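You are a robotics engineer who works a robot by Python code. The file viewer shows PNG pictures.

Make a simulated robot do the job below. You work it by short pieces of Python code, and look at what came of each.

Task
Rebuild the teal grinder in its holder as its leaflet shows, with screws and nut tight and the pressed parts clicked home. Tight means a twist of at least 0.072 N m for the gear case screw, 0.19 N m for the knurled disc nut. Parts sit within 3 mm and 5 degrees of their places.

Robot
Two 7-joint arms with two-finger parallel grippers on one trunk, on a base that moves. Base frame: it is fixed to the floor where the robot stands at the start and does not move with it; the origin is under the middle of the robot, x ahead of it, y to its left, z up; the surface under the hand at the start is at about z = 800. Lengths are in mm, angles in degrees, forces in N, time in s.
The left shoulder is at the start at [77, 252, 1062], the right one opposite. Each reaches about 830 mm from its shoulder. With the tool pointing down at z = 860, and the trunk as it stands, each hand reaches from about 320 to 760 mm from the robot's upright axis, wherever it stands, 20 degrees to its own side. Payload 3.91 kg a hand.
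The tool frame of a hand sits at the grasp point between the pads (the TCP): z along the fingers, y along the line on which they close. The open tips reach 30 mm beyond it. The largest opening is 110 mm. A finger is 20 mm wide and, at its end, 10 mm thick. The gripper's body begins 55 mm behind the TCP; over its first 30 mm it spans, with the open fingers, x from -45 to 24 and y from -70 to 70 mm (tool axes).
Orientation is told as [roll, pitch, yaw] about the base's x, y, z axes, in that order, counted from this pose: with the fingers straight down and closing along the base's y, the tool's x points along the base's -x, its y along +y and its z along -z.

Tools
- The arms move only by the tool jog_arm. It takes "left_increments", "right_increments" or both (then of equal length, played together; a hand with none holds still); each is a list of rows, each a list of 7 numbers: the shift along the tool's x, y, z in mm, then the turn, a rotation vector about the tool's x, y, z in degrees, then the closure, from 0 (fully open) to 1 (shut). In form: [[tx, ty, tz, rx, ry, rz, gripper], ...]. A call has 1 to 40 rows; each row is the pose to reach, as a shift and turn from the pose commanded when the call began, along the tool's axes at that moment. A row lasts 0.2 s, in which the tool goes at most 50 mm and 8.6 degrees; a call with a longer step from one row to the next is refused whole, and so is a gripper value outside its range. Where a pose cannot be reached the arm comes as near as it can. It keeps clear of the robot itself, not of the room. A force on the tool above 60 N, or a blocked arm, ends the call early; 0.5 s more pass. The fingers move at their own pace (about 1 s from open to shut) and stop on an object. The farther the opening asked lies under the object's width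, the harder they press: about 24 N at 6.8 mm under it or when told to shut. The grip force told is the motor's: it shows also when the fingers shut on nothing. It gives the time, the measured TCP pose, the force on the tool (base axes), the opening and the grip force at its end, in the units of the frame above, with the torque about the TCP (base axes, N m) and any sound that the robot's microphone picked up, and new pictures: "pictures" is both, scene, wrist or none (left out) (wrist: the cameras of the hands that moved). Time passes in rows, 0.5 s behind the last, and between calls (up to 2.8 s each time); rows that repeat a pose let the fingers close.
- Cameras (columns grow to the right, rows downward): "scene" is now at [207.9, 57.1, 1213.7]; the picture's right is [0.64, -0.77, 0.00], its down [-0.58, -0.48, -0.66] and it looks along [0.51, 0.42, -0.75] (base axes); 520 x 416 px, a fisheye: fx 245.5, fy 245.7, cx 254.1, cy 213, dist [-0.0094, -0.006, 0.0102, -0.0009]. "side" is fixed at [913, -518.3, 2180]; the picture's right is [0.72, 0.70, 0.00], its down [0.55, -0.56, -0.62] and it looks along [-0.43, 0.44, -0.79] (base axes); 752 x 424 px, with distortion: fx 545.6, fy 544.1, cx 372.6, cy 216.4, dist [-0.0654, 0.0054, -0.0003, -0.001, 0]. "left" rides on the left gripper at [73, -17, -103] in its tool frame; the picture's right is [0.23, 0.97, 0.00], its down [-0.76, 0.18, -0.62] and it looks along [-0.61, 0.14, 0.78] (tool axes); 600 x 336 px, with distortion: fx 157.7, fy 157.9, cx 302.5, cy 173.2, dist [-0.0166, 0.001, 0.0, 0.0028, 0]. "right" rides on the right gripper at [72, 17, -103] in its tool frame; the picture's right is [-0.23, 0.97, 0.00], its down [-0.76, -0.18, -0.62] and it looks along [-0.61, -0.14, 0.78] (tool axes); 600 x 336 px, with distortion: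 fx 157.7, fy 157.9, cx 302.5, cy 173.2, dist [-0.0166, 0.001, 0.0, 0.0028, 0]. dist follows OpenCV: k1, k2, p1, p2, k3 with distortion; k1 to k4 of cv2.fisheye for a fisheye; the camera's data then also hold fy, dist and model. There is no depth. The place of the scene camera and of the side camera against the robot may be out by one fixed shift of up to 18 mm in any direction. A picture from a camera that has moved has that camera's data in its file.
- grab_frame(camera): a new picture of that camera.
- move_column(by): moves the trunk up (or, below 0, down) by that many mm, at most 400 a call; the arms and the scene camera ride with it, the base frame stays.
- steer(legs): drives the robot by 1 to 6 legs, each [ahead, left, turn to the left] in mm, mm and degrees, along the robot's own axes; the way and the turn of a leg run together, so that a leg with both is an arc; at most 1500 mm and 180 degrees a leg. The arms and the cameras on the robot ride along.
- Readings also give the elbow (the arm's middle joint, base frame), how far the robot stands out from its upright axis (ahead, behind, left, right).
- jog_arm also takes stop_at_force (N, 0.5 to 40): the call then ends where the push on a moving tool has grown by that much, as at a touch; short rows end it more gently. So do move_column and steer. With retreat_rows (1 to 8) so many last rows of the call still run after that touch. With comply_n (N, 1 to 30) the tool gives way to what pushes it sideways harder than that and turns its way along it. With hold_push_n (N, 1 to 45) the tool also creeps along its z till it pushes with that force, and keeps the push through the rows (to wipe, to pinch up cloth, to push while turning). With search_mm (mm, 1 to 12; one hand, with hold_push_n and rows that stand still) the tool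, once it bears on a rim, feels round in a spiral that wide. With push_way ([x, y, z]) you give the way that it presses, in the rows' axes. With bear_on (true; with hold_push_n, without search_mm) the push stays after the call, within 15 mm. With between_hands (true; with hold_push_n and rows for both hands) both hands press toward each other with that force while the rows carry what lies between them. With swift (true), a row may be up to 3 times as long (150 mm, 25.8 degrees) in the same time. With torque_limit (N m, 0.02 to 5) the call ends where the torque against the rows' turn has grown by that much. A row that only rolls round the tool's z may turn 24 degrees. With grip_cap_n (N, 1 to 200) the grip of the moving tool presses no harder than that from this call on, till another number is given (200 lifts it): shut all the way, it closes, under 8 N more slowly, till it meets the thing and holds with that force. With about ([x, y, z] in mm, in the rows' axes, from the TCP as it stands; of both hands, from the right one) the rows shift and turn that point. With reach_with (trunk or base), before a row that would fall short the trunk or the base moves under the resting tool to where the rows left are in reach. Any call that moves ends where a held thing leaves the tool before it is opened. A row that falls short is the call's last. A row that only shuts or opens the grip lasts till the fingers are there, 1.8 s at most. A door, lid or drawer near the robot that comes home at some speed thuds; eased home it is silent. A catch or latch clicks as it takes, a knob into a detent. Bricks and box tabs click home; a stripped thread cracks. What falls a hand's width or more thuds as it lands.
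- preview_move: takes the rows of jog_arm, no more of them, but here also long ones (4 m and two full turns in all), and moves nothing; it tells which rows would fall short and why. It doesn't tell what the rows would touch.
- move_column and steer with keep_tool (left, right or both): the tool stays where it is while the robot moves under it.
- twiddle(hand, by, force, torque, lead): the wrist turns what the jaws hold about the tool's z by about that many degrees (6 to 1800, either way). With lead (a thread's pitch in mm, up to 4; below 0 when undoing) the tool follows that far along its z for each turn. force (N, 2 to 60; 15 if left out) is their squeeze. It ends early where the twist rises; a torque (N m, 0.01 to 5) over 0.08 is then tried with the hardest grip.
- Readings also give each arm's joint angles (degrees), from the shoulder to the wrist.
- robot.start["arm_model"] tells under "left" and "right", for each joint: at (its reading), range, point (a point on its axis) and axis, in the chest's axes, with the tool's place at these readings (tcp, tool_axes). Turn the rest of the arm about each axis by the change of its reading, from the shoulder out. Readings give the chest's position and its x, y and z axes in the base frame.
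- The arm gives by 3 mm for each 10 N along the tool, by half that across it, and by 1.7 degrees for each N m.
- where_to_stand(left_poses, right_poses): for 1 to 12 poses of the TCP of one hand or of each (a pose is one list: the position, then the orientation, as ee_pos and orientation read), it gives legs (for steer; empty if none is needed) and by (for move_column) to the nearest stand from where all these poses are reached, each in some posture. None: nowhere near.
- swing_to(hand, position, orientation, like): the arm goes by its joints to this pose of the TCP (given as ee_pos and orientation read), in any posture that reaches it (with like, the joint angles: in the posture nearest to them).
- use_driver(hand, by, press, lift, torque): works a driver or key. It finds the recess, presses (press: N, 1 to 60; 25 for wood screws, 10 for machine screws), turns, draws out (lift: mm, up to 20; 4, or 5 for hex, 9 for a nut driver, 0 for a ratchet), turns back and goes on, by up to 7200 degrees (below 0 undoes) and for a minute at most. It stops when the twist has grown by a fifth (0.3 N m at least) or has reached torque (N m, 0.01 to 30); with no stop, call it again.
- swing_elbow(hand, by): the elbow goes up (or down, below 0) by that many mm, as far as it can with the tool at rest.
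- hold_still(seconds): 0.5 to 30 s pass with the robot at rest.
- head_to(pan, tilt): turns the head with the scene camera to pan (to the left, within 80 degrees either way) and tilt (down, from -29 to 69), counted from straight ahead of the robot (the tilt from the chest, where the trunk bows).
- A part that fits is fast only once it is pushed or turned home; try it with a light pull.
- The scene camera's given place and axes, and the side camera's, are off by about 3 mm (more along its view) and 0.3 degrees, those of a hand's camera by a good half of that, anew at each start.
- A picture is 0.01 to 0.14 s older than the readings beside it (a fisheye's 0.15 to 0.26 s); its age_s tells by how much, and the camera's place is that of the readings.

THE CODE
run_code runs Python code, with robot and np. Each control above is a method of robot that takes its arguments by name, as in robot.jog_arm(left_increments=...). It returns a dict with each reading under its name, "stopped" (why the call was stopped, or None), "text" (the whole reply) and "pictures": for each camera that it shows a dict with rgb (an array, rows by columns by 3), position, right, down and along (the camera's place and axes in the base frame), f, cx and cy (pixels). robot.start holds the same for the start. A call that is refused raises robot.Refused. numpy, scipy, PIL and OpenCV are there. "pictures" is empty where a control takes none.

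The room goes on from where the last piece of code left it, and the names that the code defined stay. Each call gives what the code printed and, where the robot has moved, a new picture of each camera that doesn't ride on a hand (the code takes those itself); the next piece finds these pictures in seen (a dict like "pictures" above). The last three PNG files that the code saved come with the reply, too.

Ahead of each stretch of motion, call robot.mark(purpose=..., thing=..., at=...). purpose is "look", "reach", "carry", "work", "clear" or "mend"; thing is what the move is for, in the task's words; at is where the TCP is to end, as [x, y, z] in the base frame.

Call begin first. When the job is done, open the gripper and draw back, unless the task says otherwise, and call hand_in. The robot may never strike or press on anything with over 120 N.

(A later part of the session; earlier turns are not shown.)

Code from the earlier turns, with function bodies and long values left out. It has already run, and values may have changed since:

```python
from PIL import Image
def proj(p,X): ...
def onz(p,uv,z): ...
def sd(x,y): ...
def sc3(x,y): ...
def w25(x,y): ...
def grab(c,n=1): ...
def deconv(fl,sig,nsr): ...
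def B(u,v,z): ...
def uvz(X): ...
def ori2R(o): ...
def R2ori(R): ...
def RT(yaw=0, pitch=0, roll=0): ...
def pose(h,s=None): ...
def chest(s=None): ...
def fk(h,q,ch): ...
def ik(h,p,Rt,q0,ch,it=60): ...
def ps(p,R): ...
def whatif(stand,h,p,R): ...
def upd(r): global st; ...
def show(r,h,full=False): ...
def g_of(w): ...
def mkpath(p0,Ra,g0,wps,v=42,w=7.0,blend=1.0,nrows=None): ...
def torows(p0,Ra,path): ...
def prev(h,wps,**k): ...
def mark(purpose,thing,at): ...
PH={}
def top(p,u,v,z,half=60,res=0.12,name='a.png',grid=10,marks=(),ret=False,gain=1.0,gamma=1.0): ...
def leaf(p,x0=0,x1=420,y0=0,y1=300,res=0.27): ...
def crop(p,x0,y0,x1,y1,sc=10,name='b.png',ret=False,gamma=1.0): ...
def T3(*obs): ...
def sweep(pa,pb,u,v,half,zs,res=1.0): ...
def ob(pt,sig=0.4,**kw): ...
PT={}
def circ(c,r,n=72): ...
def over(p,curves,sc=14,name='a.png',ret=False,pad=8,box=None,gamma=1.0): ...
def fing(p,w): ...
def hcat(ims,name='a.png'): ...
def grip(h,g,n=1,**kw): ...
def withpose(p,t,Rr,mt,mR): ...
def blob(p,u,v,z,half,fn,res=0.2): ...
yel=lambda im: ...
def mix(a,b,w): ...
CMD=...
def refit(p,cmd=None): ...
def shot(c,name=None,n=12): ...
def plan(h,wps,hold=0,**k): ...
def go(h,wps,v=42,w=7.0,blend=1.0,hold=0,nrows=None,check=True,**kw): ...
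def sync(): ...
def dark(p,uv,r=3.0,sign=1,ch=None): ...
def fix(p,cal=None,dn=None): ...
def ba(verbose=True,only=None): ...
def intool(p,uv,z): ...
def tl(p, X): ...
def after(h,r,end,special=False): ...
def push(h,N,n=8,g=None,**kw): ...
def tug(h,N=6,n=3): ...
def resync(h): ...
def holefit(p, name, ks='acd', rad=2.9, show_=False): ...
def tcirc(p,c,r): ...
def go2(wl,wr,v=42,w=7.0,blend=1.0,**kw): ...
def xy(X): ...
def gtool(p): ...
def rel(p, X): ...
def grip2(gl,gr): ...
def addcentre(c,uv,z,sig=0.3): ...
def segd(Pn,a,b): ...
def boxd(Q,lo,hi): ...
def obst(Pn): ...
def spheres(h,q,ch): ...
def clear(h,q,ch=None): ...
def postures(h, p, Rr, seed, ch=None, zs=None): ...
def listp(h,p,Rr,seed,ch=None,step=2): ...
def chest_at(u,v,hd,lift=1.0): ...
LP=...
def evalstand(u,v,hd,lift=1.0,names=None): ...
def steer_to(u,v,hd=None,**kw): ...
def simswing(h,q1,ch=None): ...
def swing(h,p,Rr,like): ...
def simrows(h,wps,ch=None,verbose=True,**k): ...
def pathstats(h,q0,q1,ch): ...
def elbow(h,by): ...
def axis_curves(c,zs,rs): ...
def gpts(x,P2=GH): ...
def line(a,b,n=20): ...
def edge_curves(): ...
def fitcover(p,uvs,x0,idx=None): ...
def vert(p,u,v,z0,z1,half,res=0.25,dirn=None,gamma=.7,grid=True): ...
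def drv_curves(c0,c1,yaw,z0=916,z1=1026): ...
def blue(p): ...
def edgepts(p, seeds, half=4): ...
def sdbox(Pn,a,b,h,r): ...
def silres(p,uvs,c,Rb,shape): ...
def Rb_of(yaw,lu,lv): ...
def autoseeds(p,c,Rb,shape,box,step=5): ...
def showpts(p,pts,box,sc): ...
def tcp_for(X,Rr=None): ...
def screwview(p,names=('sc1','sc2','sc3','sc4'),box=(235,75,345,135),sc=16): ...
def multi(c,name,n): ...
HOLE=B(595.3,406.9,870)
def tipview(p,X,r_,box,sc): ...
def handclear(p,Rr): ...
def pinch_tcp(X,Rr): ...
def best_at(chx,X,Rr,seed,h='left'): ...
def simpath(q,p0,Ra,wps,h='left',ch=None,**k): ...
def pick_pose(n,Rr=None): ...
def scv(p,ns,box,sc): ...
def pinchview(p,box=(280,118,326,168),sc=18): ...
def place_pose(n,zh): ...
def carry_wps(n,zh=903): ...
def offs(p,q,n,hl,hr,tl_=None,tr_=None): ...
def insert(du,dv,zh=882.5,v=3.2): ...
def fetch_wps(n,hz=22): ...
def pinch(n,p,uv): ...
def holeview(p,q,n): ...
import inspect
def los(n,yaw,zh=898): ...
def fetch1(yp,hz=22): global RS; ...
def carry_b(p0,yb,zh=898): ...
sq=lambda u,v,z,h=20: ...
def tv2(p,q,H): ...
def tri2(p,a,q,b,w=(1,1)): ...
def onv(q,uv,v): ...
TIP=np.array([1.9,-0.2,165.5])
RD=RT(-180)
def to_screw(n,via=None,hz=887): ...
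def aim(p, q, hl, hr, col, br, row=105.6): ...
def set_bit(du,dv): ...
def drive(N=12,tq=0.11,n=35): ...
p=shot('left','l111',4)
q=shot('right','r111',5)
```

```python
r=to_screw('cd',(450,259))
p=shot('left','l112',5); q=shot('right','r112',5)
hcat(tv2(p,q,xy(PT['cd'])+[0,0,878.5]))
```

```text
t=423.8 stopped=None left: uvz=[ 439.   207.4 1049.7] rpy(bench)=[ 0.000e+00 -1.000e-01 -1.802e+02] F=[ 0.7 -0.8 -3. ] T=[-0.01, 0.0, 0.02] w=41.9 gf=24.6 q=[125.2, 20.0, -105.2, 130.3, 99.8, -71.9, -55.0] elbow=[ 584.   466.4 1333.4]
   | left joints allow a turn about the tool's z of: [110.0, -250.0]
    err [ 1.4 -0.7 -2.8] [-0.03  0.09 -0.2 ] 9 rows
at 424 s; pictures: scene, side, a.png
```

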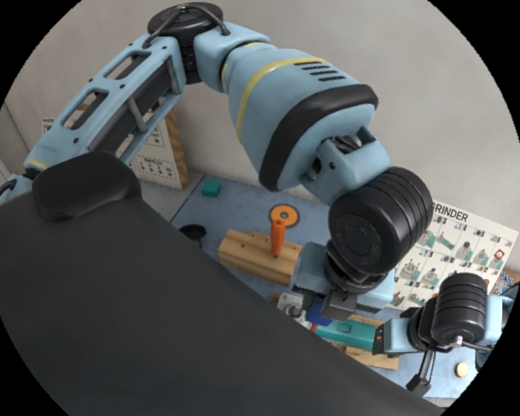

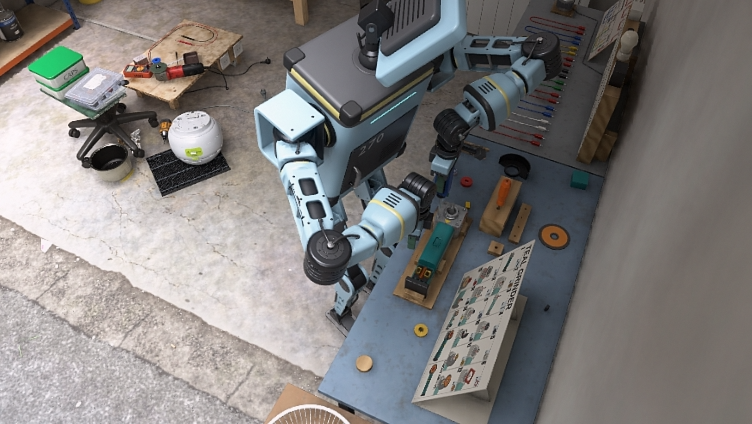

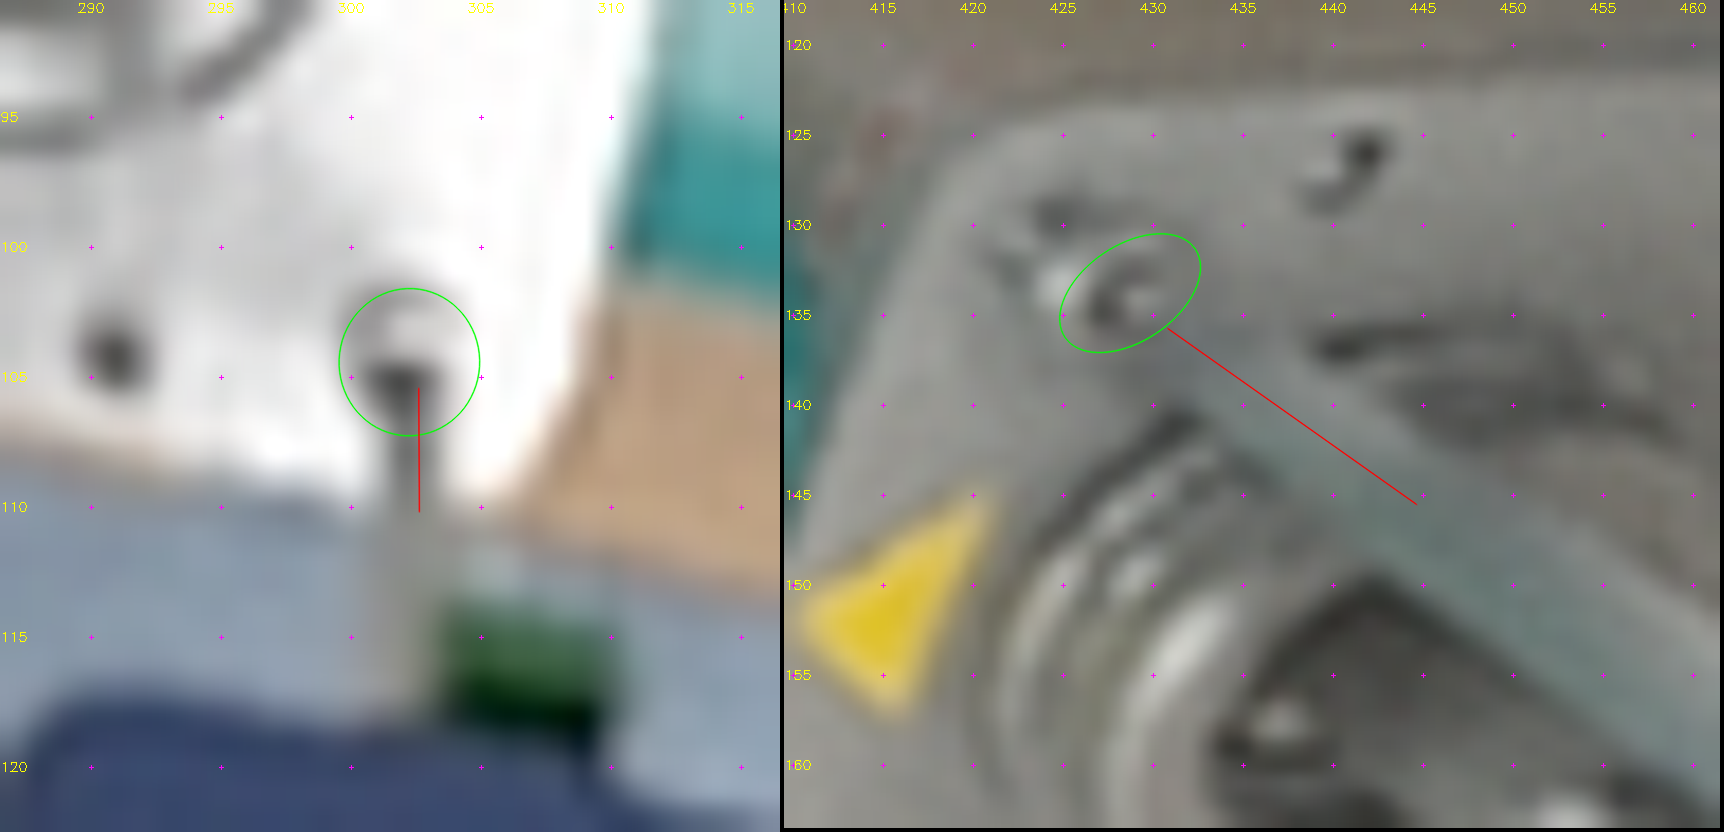

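```python
aim(p,q,(302.1,104.0),(427.7,133.8),302.4,(445,146.7))
```

```text
head [439.9 208.4 877.1] [ 0.1 -0.1] [ 0.2 -0.1] bit [440.8 208.3 883.8] model tip [439.6 207.7 883.8] offset [-0.9  0.1 -6.8] by model [ 0.6  1.  -5.3]
at 424 s; pictures: none, as the robot has not moved
```

```python
set_bit(-0.5,0.4)
z=uvz(pose('left')[0]+pose('left')[1]@TIP)[2]
if z<879.5: drive(n=40)
p=shot('left','l113',4); q=shot('right','r113',5)
hcat(tv2(p,q,xy(PT['cd'])+[0,0,876]))
```

```text
t=425.6 stopped=stopped in row 7 (left hand): the force on the tool changed by as much as was asked; the commanded pose now lies on the row's line, as far along as the tool got left: uvz=[ 439.5  207.8 1042.3] rpy(bench)=[ 1.000e-01  0.000e+00 -1.802e+02] F=[-0.1 -0.4 -2.9] T=[-0.02, -0.03, 0.0] w=41.9 gf=23.9 q=[125.3, 19.7, -106.5, 130.4, 98.8, -70.8, -54.7] elbow=[ 587.8  460.7 1329.7]
   | left joints allow a turn about the tool's z of: [120.0, -250.0]
   | stopped in row 7 (left hand): the force on the tool changed by as much as was asked; the commanded pose now lies on the row's line, as far along as the tool got
    err [ 2.4 -0.7  4.8] [-0.09 -0.03 -0.2 ] 9 rows
tip z [441.4 207.7 876.8]
t=431.2 stopped=stopped in row 26 (left hand): the torque grew by the amount asked; the commanded pose is now the measured one left: uvz=[ 438.4  206.3 1038.4] rpy(bench)=[-2.000e-01  1.000e-01 -1.846e+02] F=[-0.8  0.4 -3.8] T=[0.0, -0.01, 0.05] w=41.9 gf=24.1 q=[124.4, 19.4, -106.5, 130.5, 97.7, -71.1, -58.3] elbow=[ 588.   458.  1324.3]
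   | left joints allow a turn about the tool's z of: [110.0, -260.0]
   | stopped in row 26 (left hand): the torque grew by the amount asked; the commanded pose is now the measured one
[] tip [440.6 206.9 872.9]
at 431 s; pictures: scene, side, a.png
```

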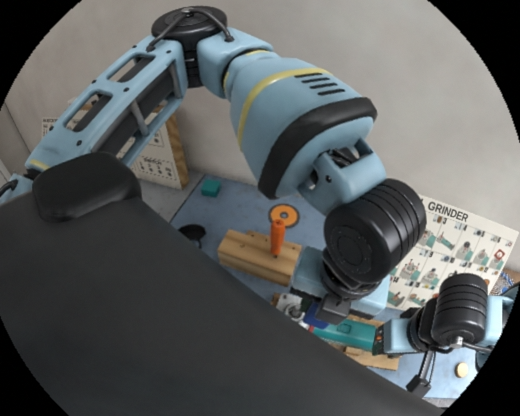

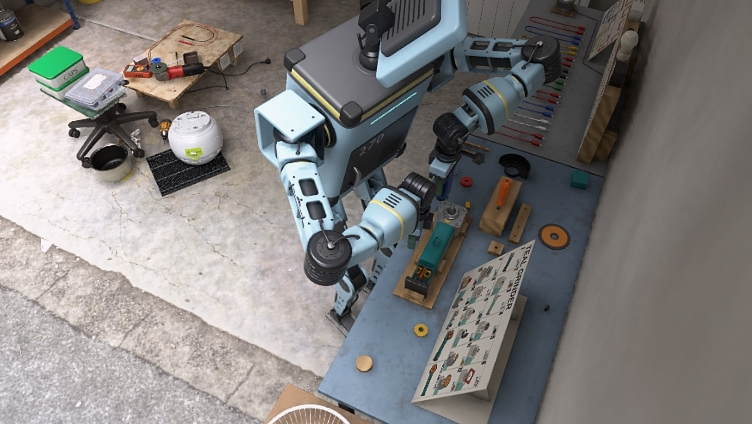

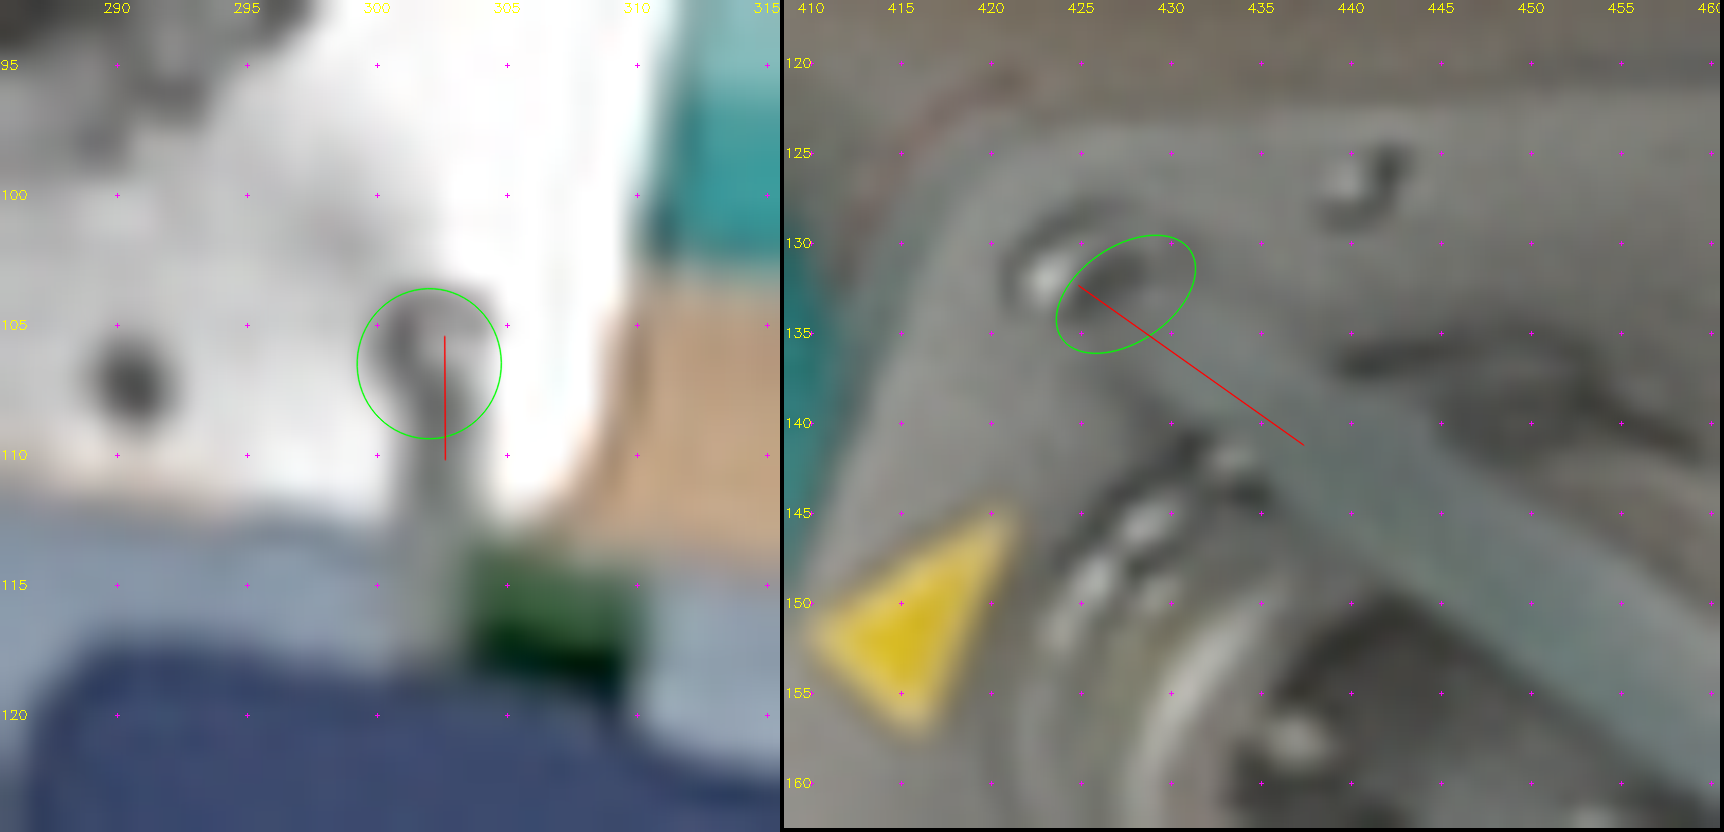

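```python
pc,Rc=CMD['left']; t=tcp_for(HOLE+[0,0,8])
wps=[(pc+[0,0,12],Rc,1.0),(xy(pc)+[0,0,900+TIP[2]],RD,1.0),(tcp_for(B(442,285,912)),RD,1.0),(tcp_for(B(520,385,912)),RD,1.0),(t+[0,0,22],RD,1.0),(t,RD,1.0)]
mark('carry','electric screwdriver',xy(t)+[0,0,970])
r=go('left',wps,v=36)
p=shot('left','l114',5); q=shot('right','r114',6)
ln=np.array([tl(p,TIP-[0,0,a])[0] for a in (25,0)])
hcat([over(p,[circ(HOLE,5),ln],26,box=(287,92,317,124),ret=True,gamma=.8),over(q,[circ(PT[n]+[0,0,3.7],4.5) for n in('ca','cb','cc','cd')],9,box=(385,105,500,190),ret=True,gamma=.9)])
```

```text
t=434.0 stopped=None left: uvz=[ 593.1  408.6 1040.8] rpy(bench)=[ 0.000e+00  1.000e-01 -1.801e+02] F=[ 0.5 -0.4 -3.1] T=[0.02, -0.02, -0.04] w=41.9 gf=23.9 q=[124.8, 64.8, -112.6, 128.0, 94.0, -81.4, -99.8] elbow=[ 513.2  702.8 1275.5]
   | left joints allow a turn about the tool's z of: [70.0, -270.0]
    err [-0.3  1.9 -2.7] [ 0.03 -0.09 -0.1 ] 12 rows
at 434 s; pictures: scene, side, a.png
```

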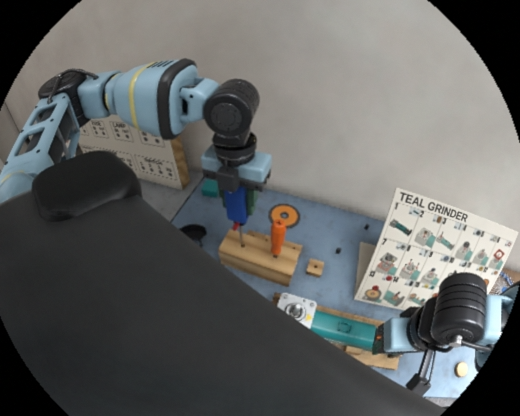

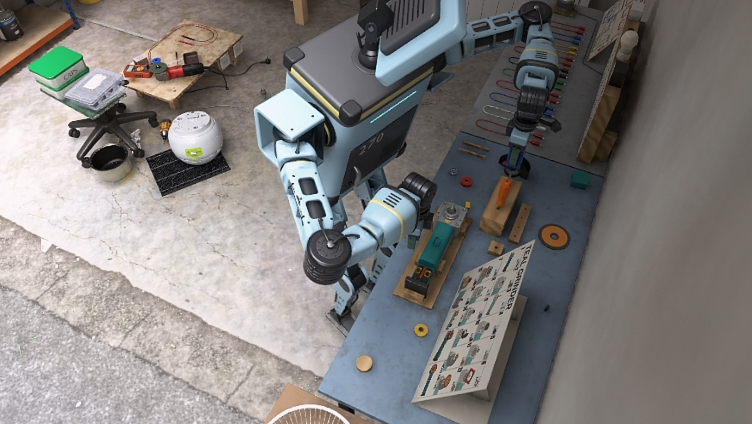

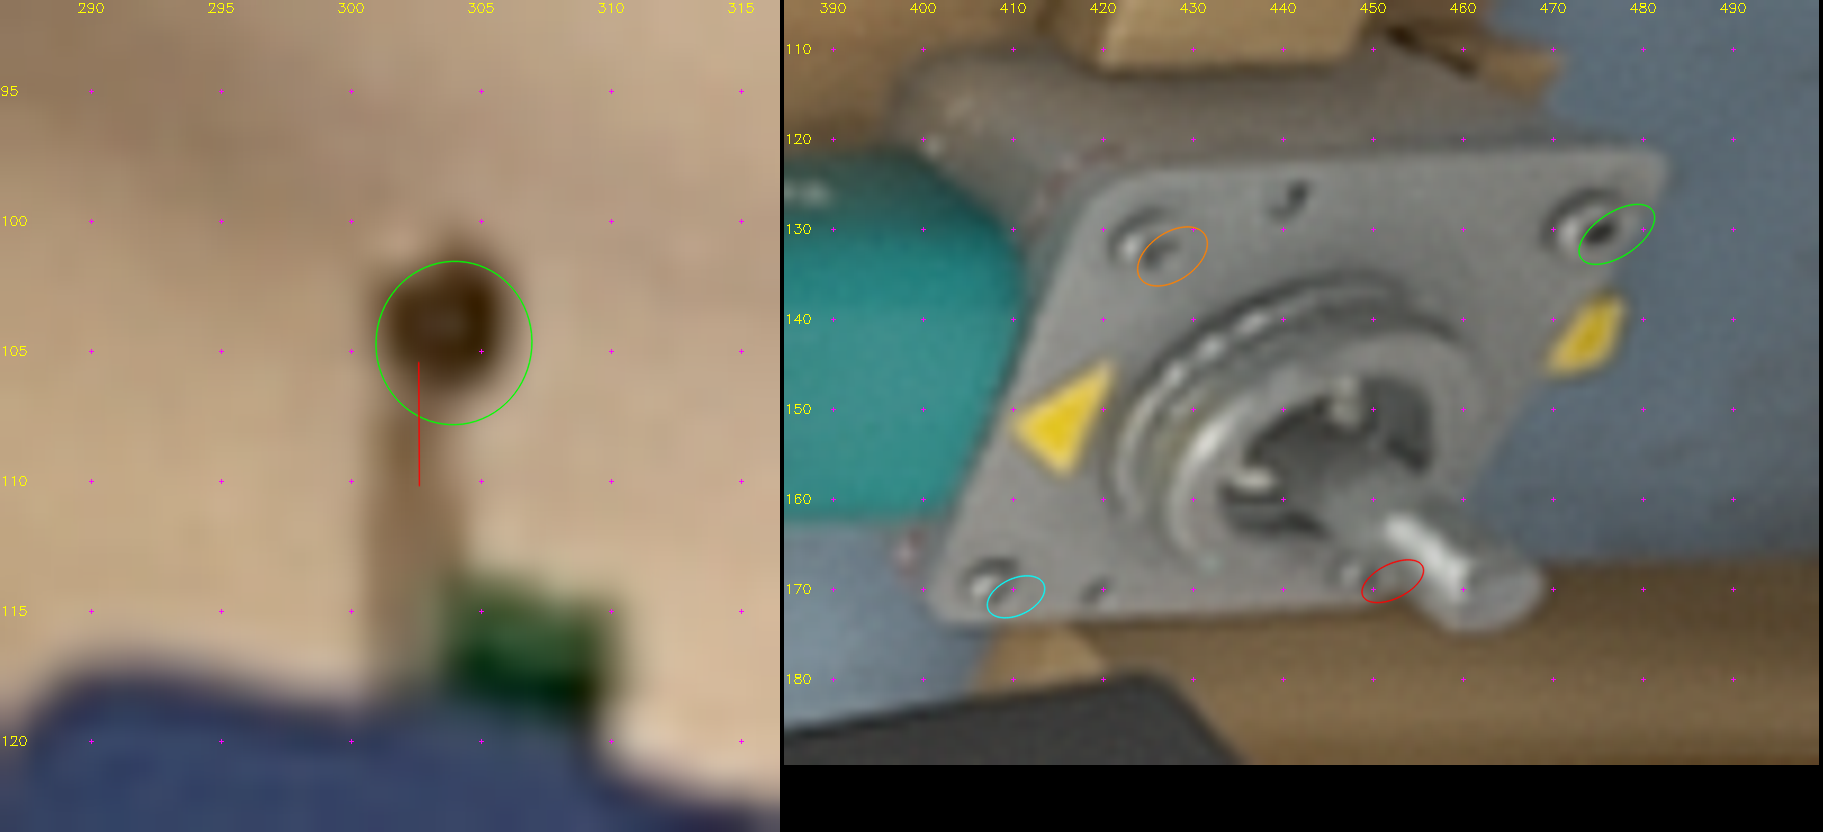

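```python
d=onz(p,(303.8,103.9),870)-tl(p,TIP)[0]; print(uvz(d))
pc,Rc=CMD['left']; a=pc+xy(d)*0.85
r=go('left',[(a-[0,0,2],Rc,1.0),(xy(a)+[0,0,1025],Rc,1.0)],v=4,stop_at_force=3,blend=0)
if not r['stopped']:
    r=go('left',[(xy(a)+[0,0,975],Rc,1.0)],v=5,stop_at_force=4,blend=0)
    if not r['stopped']: r=go('left',[(xy(a)+[0,0,967],Rc,1.0)],v=2,stop_at_force=2.5,blend=0)
```

```text
[ 1.3 -1.8 -5.5]
t=435.6 stopped=None left: uvz=[ 594.7  405.9 1023.1] rpy(bench)=[ 0.000e+00  1.000e-01 -1.801e+02] F=[ 0.4 -0.  -3.5] T=[0.0, 0.0, 0.02] w=41.9 gf=24.1 q=[123.6, 63.8, -114.9, 127.5, 91.7, -78.7, -99.4] elbow=[ 516.1  696.7 1274.1]
   | left joints allow a turn about the tool's z of: [70.0, -270.0]
    err [ 0.2  0.7 -1.9] [ 0.03 -0.09 -0.1 ] 7 rows
t=438.3 stopped=None left: uvz=[593.5 406.6 972.3] rpy(bench)=[   0.     0.3 -180.2] F=[ 2.2  1.5 -2. ] T=[0.18, -0.19, 0.02] w=41.9 gf=23.9 q=[116.9, 62.7, -117.2, 126.6, 84.2, -73.6, -97.6] elbow=[ 524.8  693.9 1253.1]
   | left joints allow a turn about the tool's z of: [70.0, -270.0]
    err [-1.   1.4 -2.7] [ 0.1  -0.28 -0.2 ] 12 rows
t=439.6 stopped=stopped in row 4 (left hand): the force on the tool changed by as much as was asked; the commanded pose now lies on the row's line, as far along as the tool got left: uvz=[594.  406.2 971.4] rpy(bench)=[ 1.000e-01  2.000e-01 -1.802e+02] F=[ 1.8  0.3 -3.3] T=[0.11, -0.07, 0.01] w=41.9 gf=24.4 q=[116.6, 62.7, -117.1, 126.3, 84.3, -73.5, -97.9] elbow=[ 523.9  693.5 1252. ]
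   | left joints allow a turn about the tool's z of: [70.0, -270.0]
   | stopped in row 4 (left hand): the force on the tool changed by as much as was asked; the commanded pose now lies on the row's line, as far along as the tool got
    err [-0.5  1.   4.4] [-0.03 -0.22 -0.2 ] 6 rows
at 440 s; pictures: scene, side
```

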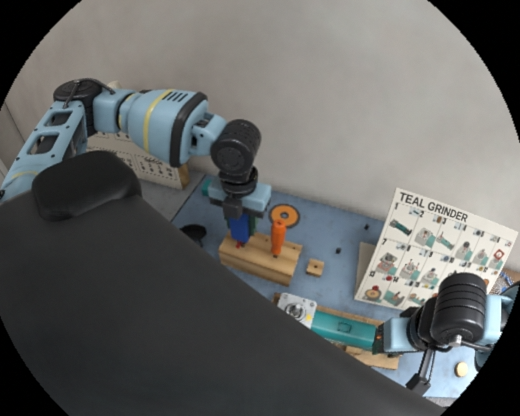

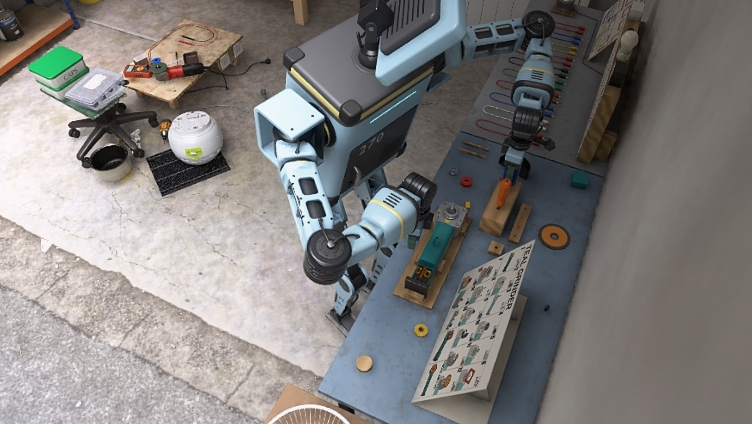

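```python
pc,Rc=CMD['left']
mark('clear','electric screwdriver',xy(pc)+[0,0,1075])
grip('left',g_of(58))
r=go('left',[(xy(pc)+[0,0,1075],Rc,g_of(58))],v=36)
p=shot('left','l115',5)
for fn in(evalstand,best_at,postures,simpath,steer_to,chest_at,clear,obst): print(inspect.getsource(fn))
print(LP.keys() if isinstance(LP,dict) else LP)
from PIL import Image
Image.fromarray(p['rgb']).resize((1800,1008),Image.BICUBIC).save('a.png')
```

```text
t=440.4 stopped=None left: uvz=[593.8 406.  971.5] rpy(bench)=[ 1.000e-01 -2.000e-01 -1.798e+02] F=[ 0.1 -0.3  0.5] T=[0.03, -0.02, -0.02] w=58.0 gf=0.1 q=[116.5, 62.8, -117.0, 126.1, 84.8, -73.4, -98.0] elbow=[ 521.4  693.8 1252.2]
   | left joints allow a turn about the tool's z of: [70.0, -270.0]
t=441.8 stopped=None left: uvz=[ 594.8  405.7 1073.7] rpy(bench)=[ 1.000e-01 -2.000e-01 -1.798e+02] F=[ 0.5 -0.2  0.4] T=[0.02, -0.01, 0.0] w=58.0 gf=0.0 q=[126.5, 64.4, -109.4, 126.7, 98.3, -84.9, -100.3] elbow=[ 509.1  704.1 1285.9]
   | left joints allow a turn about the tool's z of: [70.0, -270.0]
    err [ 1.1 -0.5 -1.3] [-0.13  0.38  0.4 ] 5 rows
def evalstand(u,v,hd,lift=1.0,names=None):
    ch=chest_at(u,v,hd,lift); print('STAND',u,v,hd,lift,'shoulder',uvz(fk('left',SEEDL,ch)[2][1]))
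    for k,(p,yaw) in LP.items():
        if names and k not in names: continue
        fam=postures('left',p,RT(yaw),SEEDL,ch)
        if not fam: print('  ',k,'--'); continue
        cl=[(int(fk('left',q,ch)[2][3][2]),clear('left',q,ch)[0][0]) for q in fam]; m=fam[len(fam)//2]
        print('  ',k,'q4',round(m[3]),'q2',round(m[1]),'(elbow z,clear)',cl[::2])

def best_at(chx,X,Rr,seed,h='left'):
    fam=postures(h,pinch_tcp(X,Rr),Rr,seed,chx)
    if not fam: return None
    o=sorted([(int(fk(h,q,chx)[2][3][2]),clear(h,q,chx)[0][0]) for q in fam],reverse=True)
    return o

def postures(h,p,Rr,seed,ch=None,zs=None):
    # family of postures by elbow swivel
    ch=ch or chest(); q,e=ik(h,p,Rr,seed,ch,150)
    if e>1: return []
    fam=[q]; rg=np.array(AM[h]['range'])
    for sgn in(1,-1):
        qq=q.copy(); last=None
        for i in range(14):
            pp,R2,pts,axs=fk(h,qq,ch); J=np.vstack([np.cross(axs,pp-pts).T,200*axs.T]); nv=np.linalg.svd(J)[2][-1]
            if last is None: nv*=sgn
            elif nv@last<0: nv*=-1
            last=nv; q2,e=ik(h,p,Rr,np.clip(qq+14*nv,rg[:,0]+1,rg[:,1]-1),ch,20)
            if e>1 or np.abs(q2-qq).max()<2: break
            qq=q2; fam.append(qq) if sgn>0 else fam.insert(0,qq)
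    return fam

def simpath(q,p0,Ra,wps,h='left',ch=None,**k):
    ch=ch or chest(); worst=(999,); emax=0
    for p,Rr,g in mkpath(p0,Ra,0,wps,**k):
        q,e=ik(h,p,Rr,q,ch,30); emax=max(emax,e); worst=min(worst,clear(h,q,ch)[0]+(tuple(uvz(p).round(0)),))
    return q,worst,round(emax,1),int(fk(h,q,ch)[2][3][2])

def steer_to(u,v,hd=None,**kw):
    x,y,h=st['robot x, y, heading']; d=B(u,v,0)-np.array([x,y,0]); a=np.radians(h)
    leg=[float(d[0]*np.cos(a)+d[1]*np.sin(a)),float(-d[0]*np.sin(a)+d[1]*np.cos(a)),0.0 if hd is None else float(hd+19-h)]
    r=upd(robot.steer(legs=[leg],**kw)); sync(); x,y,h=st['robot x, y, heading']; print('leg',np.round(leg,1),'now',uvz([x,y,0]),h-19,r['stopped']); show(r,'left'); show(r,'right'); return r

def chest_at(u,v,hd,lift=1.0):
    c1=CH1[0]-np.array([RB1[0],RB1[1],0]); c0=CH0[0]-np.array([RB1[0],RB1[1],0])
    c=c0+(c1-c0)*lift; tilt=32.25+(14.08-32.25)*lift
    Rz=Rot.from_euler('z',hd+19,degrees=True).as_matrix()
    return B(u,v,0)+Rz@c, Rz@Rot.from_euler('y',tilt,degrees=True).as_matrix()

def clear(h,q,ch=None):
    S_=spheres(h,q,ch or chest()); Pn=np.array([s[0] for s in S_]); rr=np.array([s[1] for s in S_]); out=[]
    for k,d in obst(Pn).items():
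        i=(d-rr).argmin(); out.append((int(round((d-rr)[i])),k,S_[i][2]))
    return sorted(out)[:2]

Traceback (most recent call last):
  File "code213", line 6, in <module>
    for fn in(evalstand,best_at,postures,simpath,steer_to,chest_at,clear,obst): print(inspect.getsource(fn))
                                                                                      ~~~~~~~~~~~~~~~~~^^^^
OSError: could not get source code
at 442 s; pictures: scene, side
```

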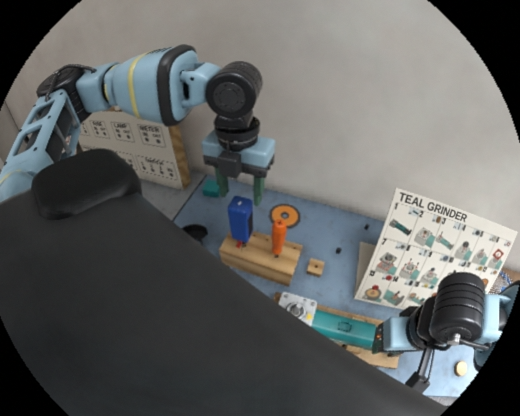

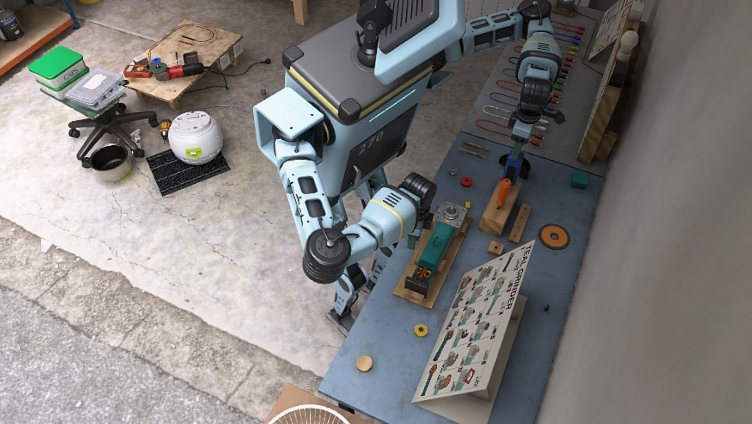

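```python
from PIL import Image
Image.fromarray(p['rgb']).resize((1800,1008),Image.BICUBIC).save('a.png')
print({k:(uvz(v[0]),v[1]) for k,v in LP.items()})
print(sorted(PH.keys()))
```

```text
{'case lo': (array([470.5, 238.4, 890. ]), -60), 'case hi': (array([470.5, 238.4, 970. ]), -60), 'gasket': (array([789., 178., 831.]), -50), 'cover': (array([760., 483., 843.]), -20), 'disc': (array([782., 348., 831.]), -30), 'driver': (array([595., 407., 990.]), 0), 'driver hi': (array([ 595.,  407., 1090.]), 0), 'screw': (array([ 675.,  290., 1010.]), 0), 'case drv': (array([ 440.,  270., 1060.]), 0), 'case drv2': (array([ 440.,  207., 1060.]), 0), 'bearing': (array([403., 465., 832.]), -20), 'nut': (array([459. , 441.6, 832. ]), -50), 'guard': (array([583., 600., 845.]), -20), 'cap': (array([803., 608., 840.]), 10), 'brush1': (array([699., 161., 840.]), -40), 'drv': (array([595. , 406.7, 972. ]), 0), 'drv_up': (array([ 595. ,  406.7, 1070. ]), 0), 'sc1': (array([670.6, 286.7, 975. ]), 0), 'sc4': (array([670.6, 406.7, 975. ]), 0), 'ha_hi': (array([ 440. ,  269.4, 1075. ]), 0), 'ha_lo': (array([ 440. ,  269.4, 1005. ]), 0), 'hc_hi': (array([ 501.5,  207.2, 1075. ]), 0), 'hd_hi': (array([ 440. ,  207.4, 1075. ]), 0), 'brg': (array([403. , 465.5, 832. ]), -50), 'brg_up': (array([410., 455., 900.]), -50), 'nut_up': (array([459., 430., 930.]), -50), 'grd': (array([583., 559., 840.]), 0), 'dsc': (array([781.6, 346.8, 830. ]), 0), 'case': (array([470.6, 238.3, 930. ]), -50)}
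['d1', 'd2', 'd22', 'd34', 'd39', 'd62', 'd63', 'd64', 'd65', 'd68', 'd71', 'd80', 'l100', 'l101', 'l102', 'l103', 'l104', 'l105', 'l106', 'l107', 'l108', 'l109', 'l110', 'l111', 'l112', 'l113', 'l114', 'l115', 'l18', 'l24', 'l25', 'l27', 'l28', 'l29', 'l30', 'l31', 'l32', 'l35', 'l36', 'l37', 'l38', 'l40', 'l41', 'l42', 'l43', 'l44', 'l45', 'l46', 'l47', 'l48', 'l49', 'l50', 'l51', 'l52', 'l53', 'l54', 'l55', 'l56', 'l57', 'l58', 'l59', 'l6', 'l60', 'l61', 'l62', 'l63', 'l64', 'l65', 'l66', 'l67', 'l68', 'l69', 'l70', 'l71', 'l72', 'l73', 'l74', 'l75', 'l76', 'l77', 'l78', 'l79', 'l80', 'l81', 'l82', 'l83', 'l84', 'l90', 'l91', 'l92', 'l93', 'l94', 'l95', 'l96', 'l97', 'l98', 'l99', 'left0', 'r1', 'r10', 'r100', 'r102', 'r104', 'r105', 'r106', 'r107', 'r108', 'r109', 'r11', 'r110', 'r111', 'r112', 'r113', 'r114', 'r12', 'r13', 'r14', 'r15', 'r16', 'r17', 'r18', 'r19', 'r2', 'r20', 'r21', 'r22', 'r23', 'r24', 'r25', 'r26', 'r27', 'r28', 'r29', 'r3', 'r30', 'r31', 'r32', 'r33', 'r34', 'r35', 'r36', 'r37', 'r38', 'r39', 'r4', 'r40', 'r43', 'r44', 'r45', 'r46', 'r47', 'r48', 'r49', 'r5', 'r52', 'r53', 'r54', 'r55', 'r56', 'r57', 'r58', 'r59', 'r6', 'r60', 'r61', 'r62', 'r7', 'r72', 'r77', 'r78', 'r8', 'r80', 'r82', 'r9', 'r91', 'r92', 'r93', 'r94', 'r96', 'r98', 'right0', 's1', 's2', 's22', 's30', 's39', 's5', 's54', 's6', 's62', 's63', 's64', 's65', 's68', 's71', 's80', 'scene0', 'side0']
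at 442 s; pictures: a.png
```

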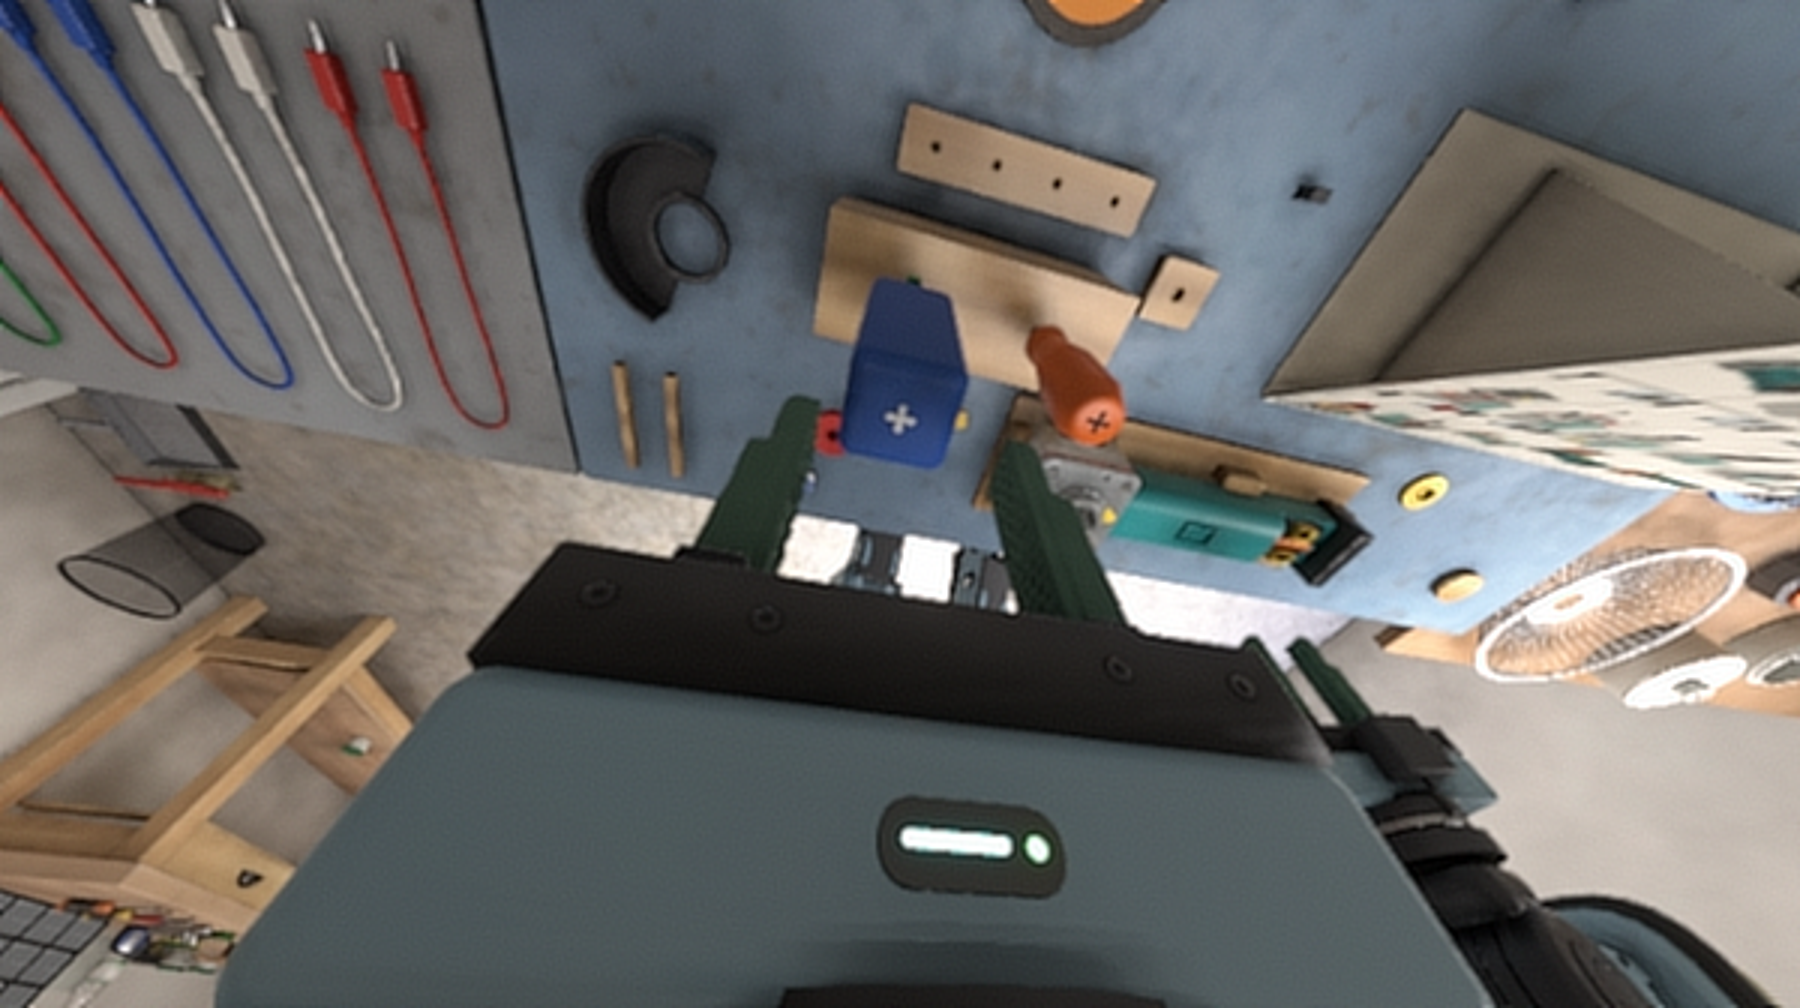

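```python
TLc=B(725.2,100,1069);BLc=B(573.3,96.6,813);BRc=B(580,-318.6,812.6)
ex=(BRc-BLc)/np.linalg.norm(BRc-BLc);ey=(BLc-TLc);ey-=ex*(ey@ex);ey/=np.linalg.norm(ey)
res=[]
for k,pp in PH.items():
    try:
        o=[]
        for X in(TLc+ex*100+ey*240,TLc+ex*300+ey*240,TLc+ex*300+ey*160):
            a=proj(pp,np.array([X,X+ex*10,X+ey*10])); h,w=pp['rgb'].shape[:2]
            ok=(X-pp['position'])@pp['along']>0 and 0<a[0,0]<w and 0<a[0,1]<h and np.cross(ex,ey)@(X-pp['position'])>0
            o.append(round(float(np.sqrt(abs(np.cross(a[1]-a[0],a[2]-a[0])))),1) if ok else 0)
        res.append((sum(o),k,o))
    except Exception as e: pass
print(sorted(res,reverse=True)[:25])
```

```text
[(26.1, 'r1', [11.0, 7.2, 7.9]), (24.200000000000003, 'r2', [13.8, 10.4, 0]), (21.0, 'r27', [7.8, 6.1, 7.1]), (16.8, 'r5', [4.3, 5.8, 6.7]), (16.0, 'r53', [5.4, 4.9, 5.7]), (16.0, 'r47', [5.4, 4.9, 5.7]), (16.0, 'r44', [5.4, 4.9, 5.7]), (16.0, 'r39', [5.4, 4.9, 5.7]), (16.0, 'r35', [5.4, 4.9, 5.7]), (16.0, 'r34', [5.3, 5.0, 5.7]), (15.9, 'r55', [5.3, 4.9, 5.7]), (15.9, 'r54', [5.3, 4.9, 5.7]), (15.9, 'r52', [5.3, 4.9, 5.7]), (15.9, 'r49', [5.3, 4.9, 5.7]), (15.9, 'r48', [5.3, 4.9, 5.7]), (15.9, 'r46', [5.3, 4.9, 5.7]), (15.9, 'r45', [5.3, 4.9, 5.7]), (15.9, 'r43', [5.3, 4.9, 5.7]), (15.9, 'r40', [5.3, 4.9, 5.7]), (15.9, 'r38', [5.3, 4.9, 5.7]), (15.9, 'r37', [5.3, 4.9, 5.7]), (15.9, 'r36', [5.3, 4.9, 5.7]), (15.299999999999999, 'r29', [8.7, 6.6, 0]), (15.299999999999999, 'r28', [8.7, 6.6, 0]), (14.399999999999999, 'r98', [4.8, 4.5, 5.1])]
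at 442 s; pictures: none, as the robot has not moved
```

```python
Image.fromarray(leaf(PH['r1'],0,420,0,300,0.22)).save('a.png')
Image.fromarray(leaf(PH['r2'],0,420,120,300,0.22)).save('b.png')
Image.fromarray(leaf(PH['r27'],0,420,120,300,0.22)).save('c.png')
```

```text
at 442 s; pictures: a.png, b.png, c.png
```

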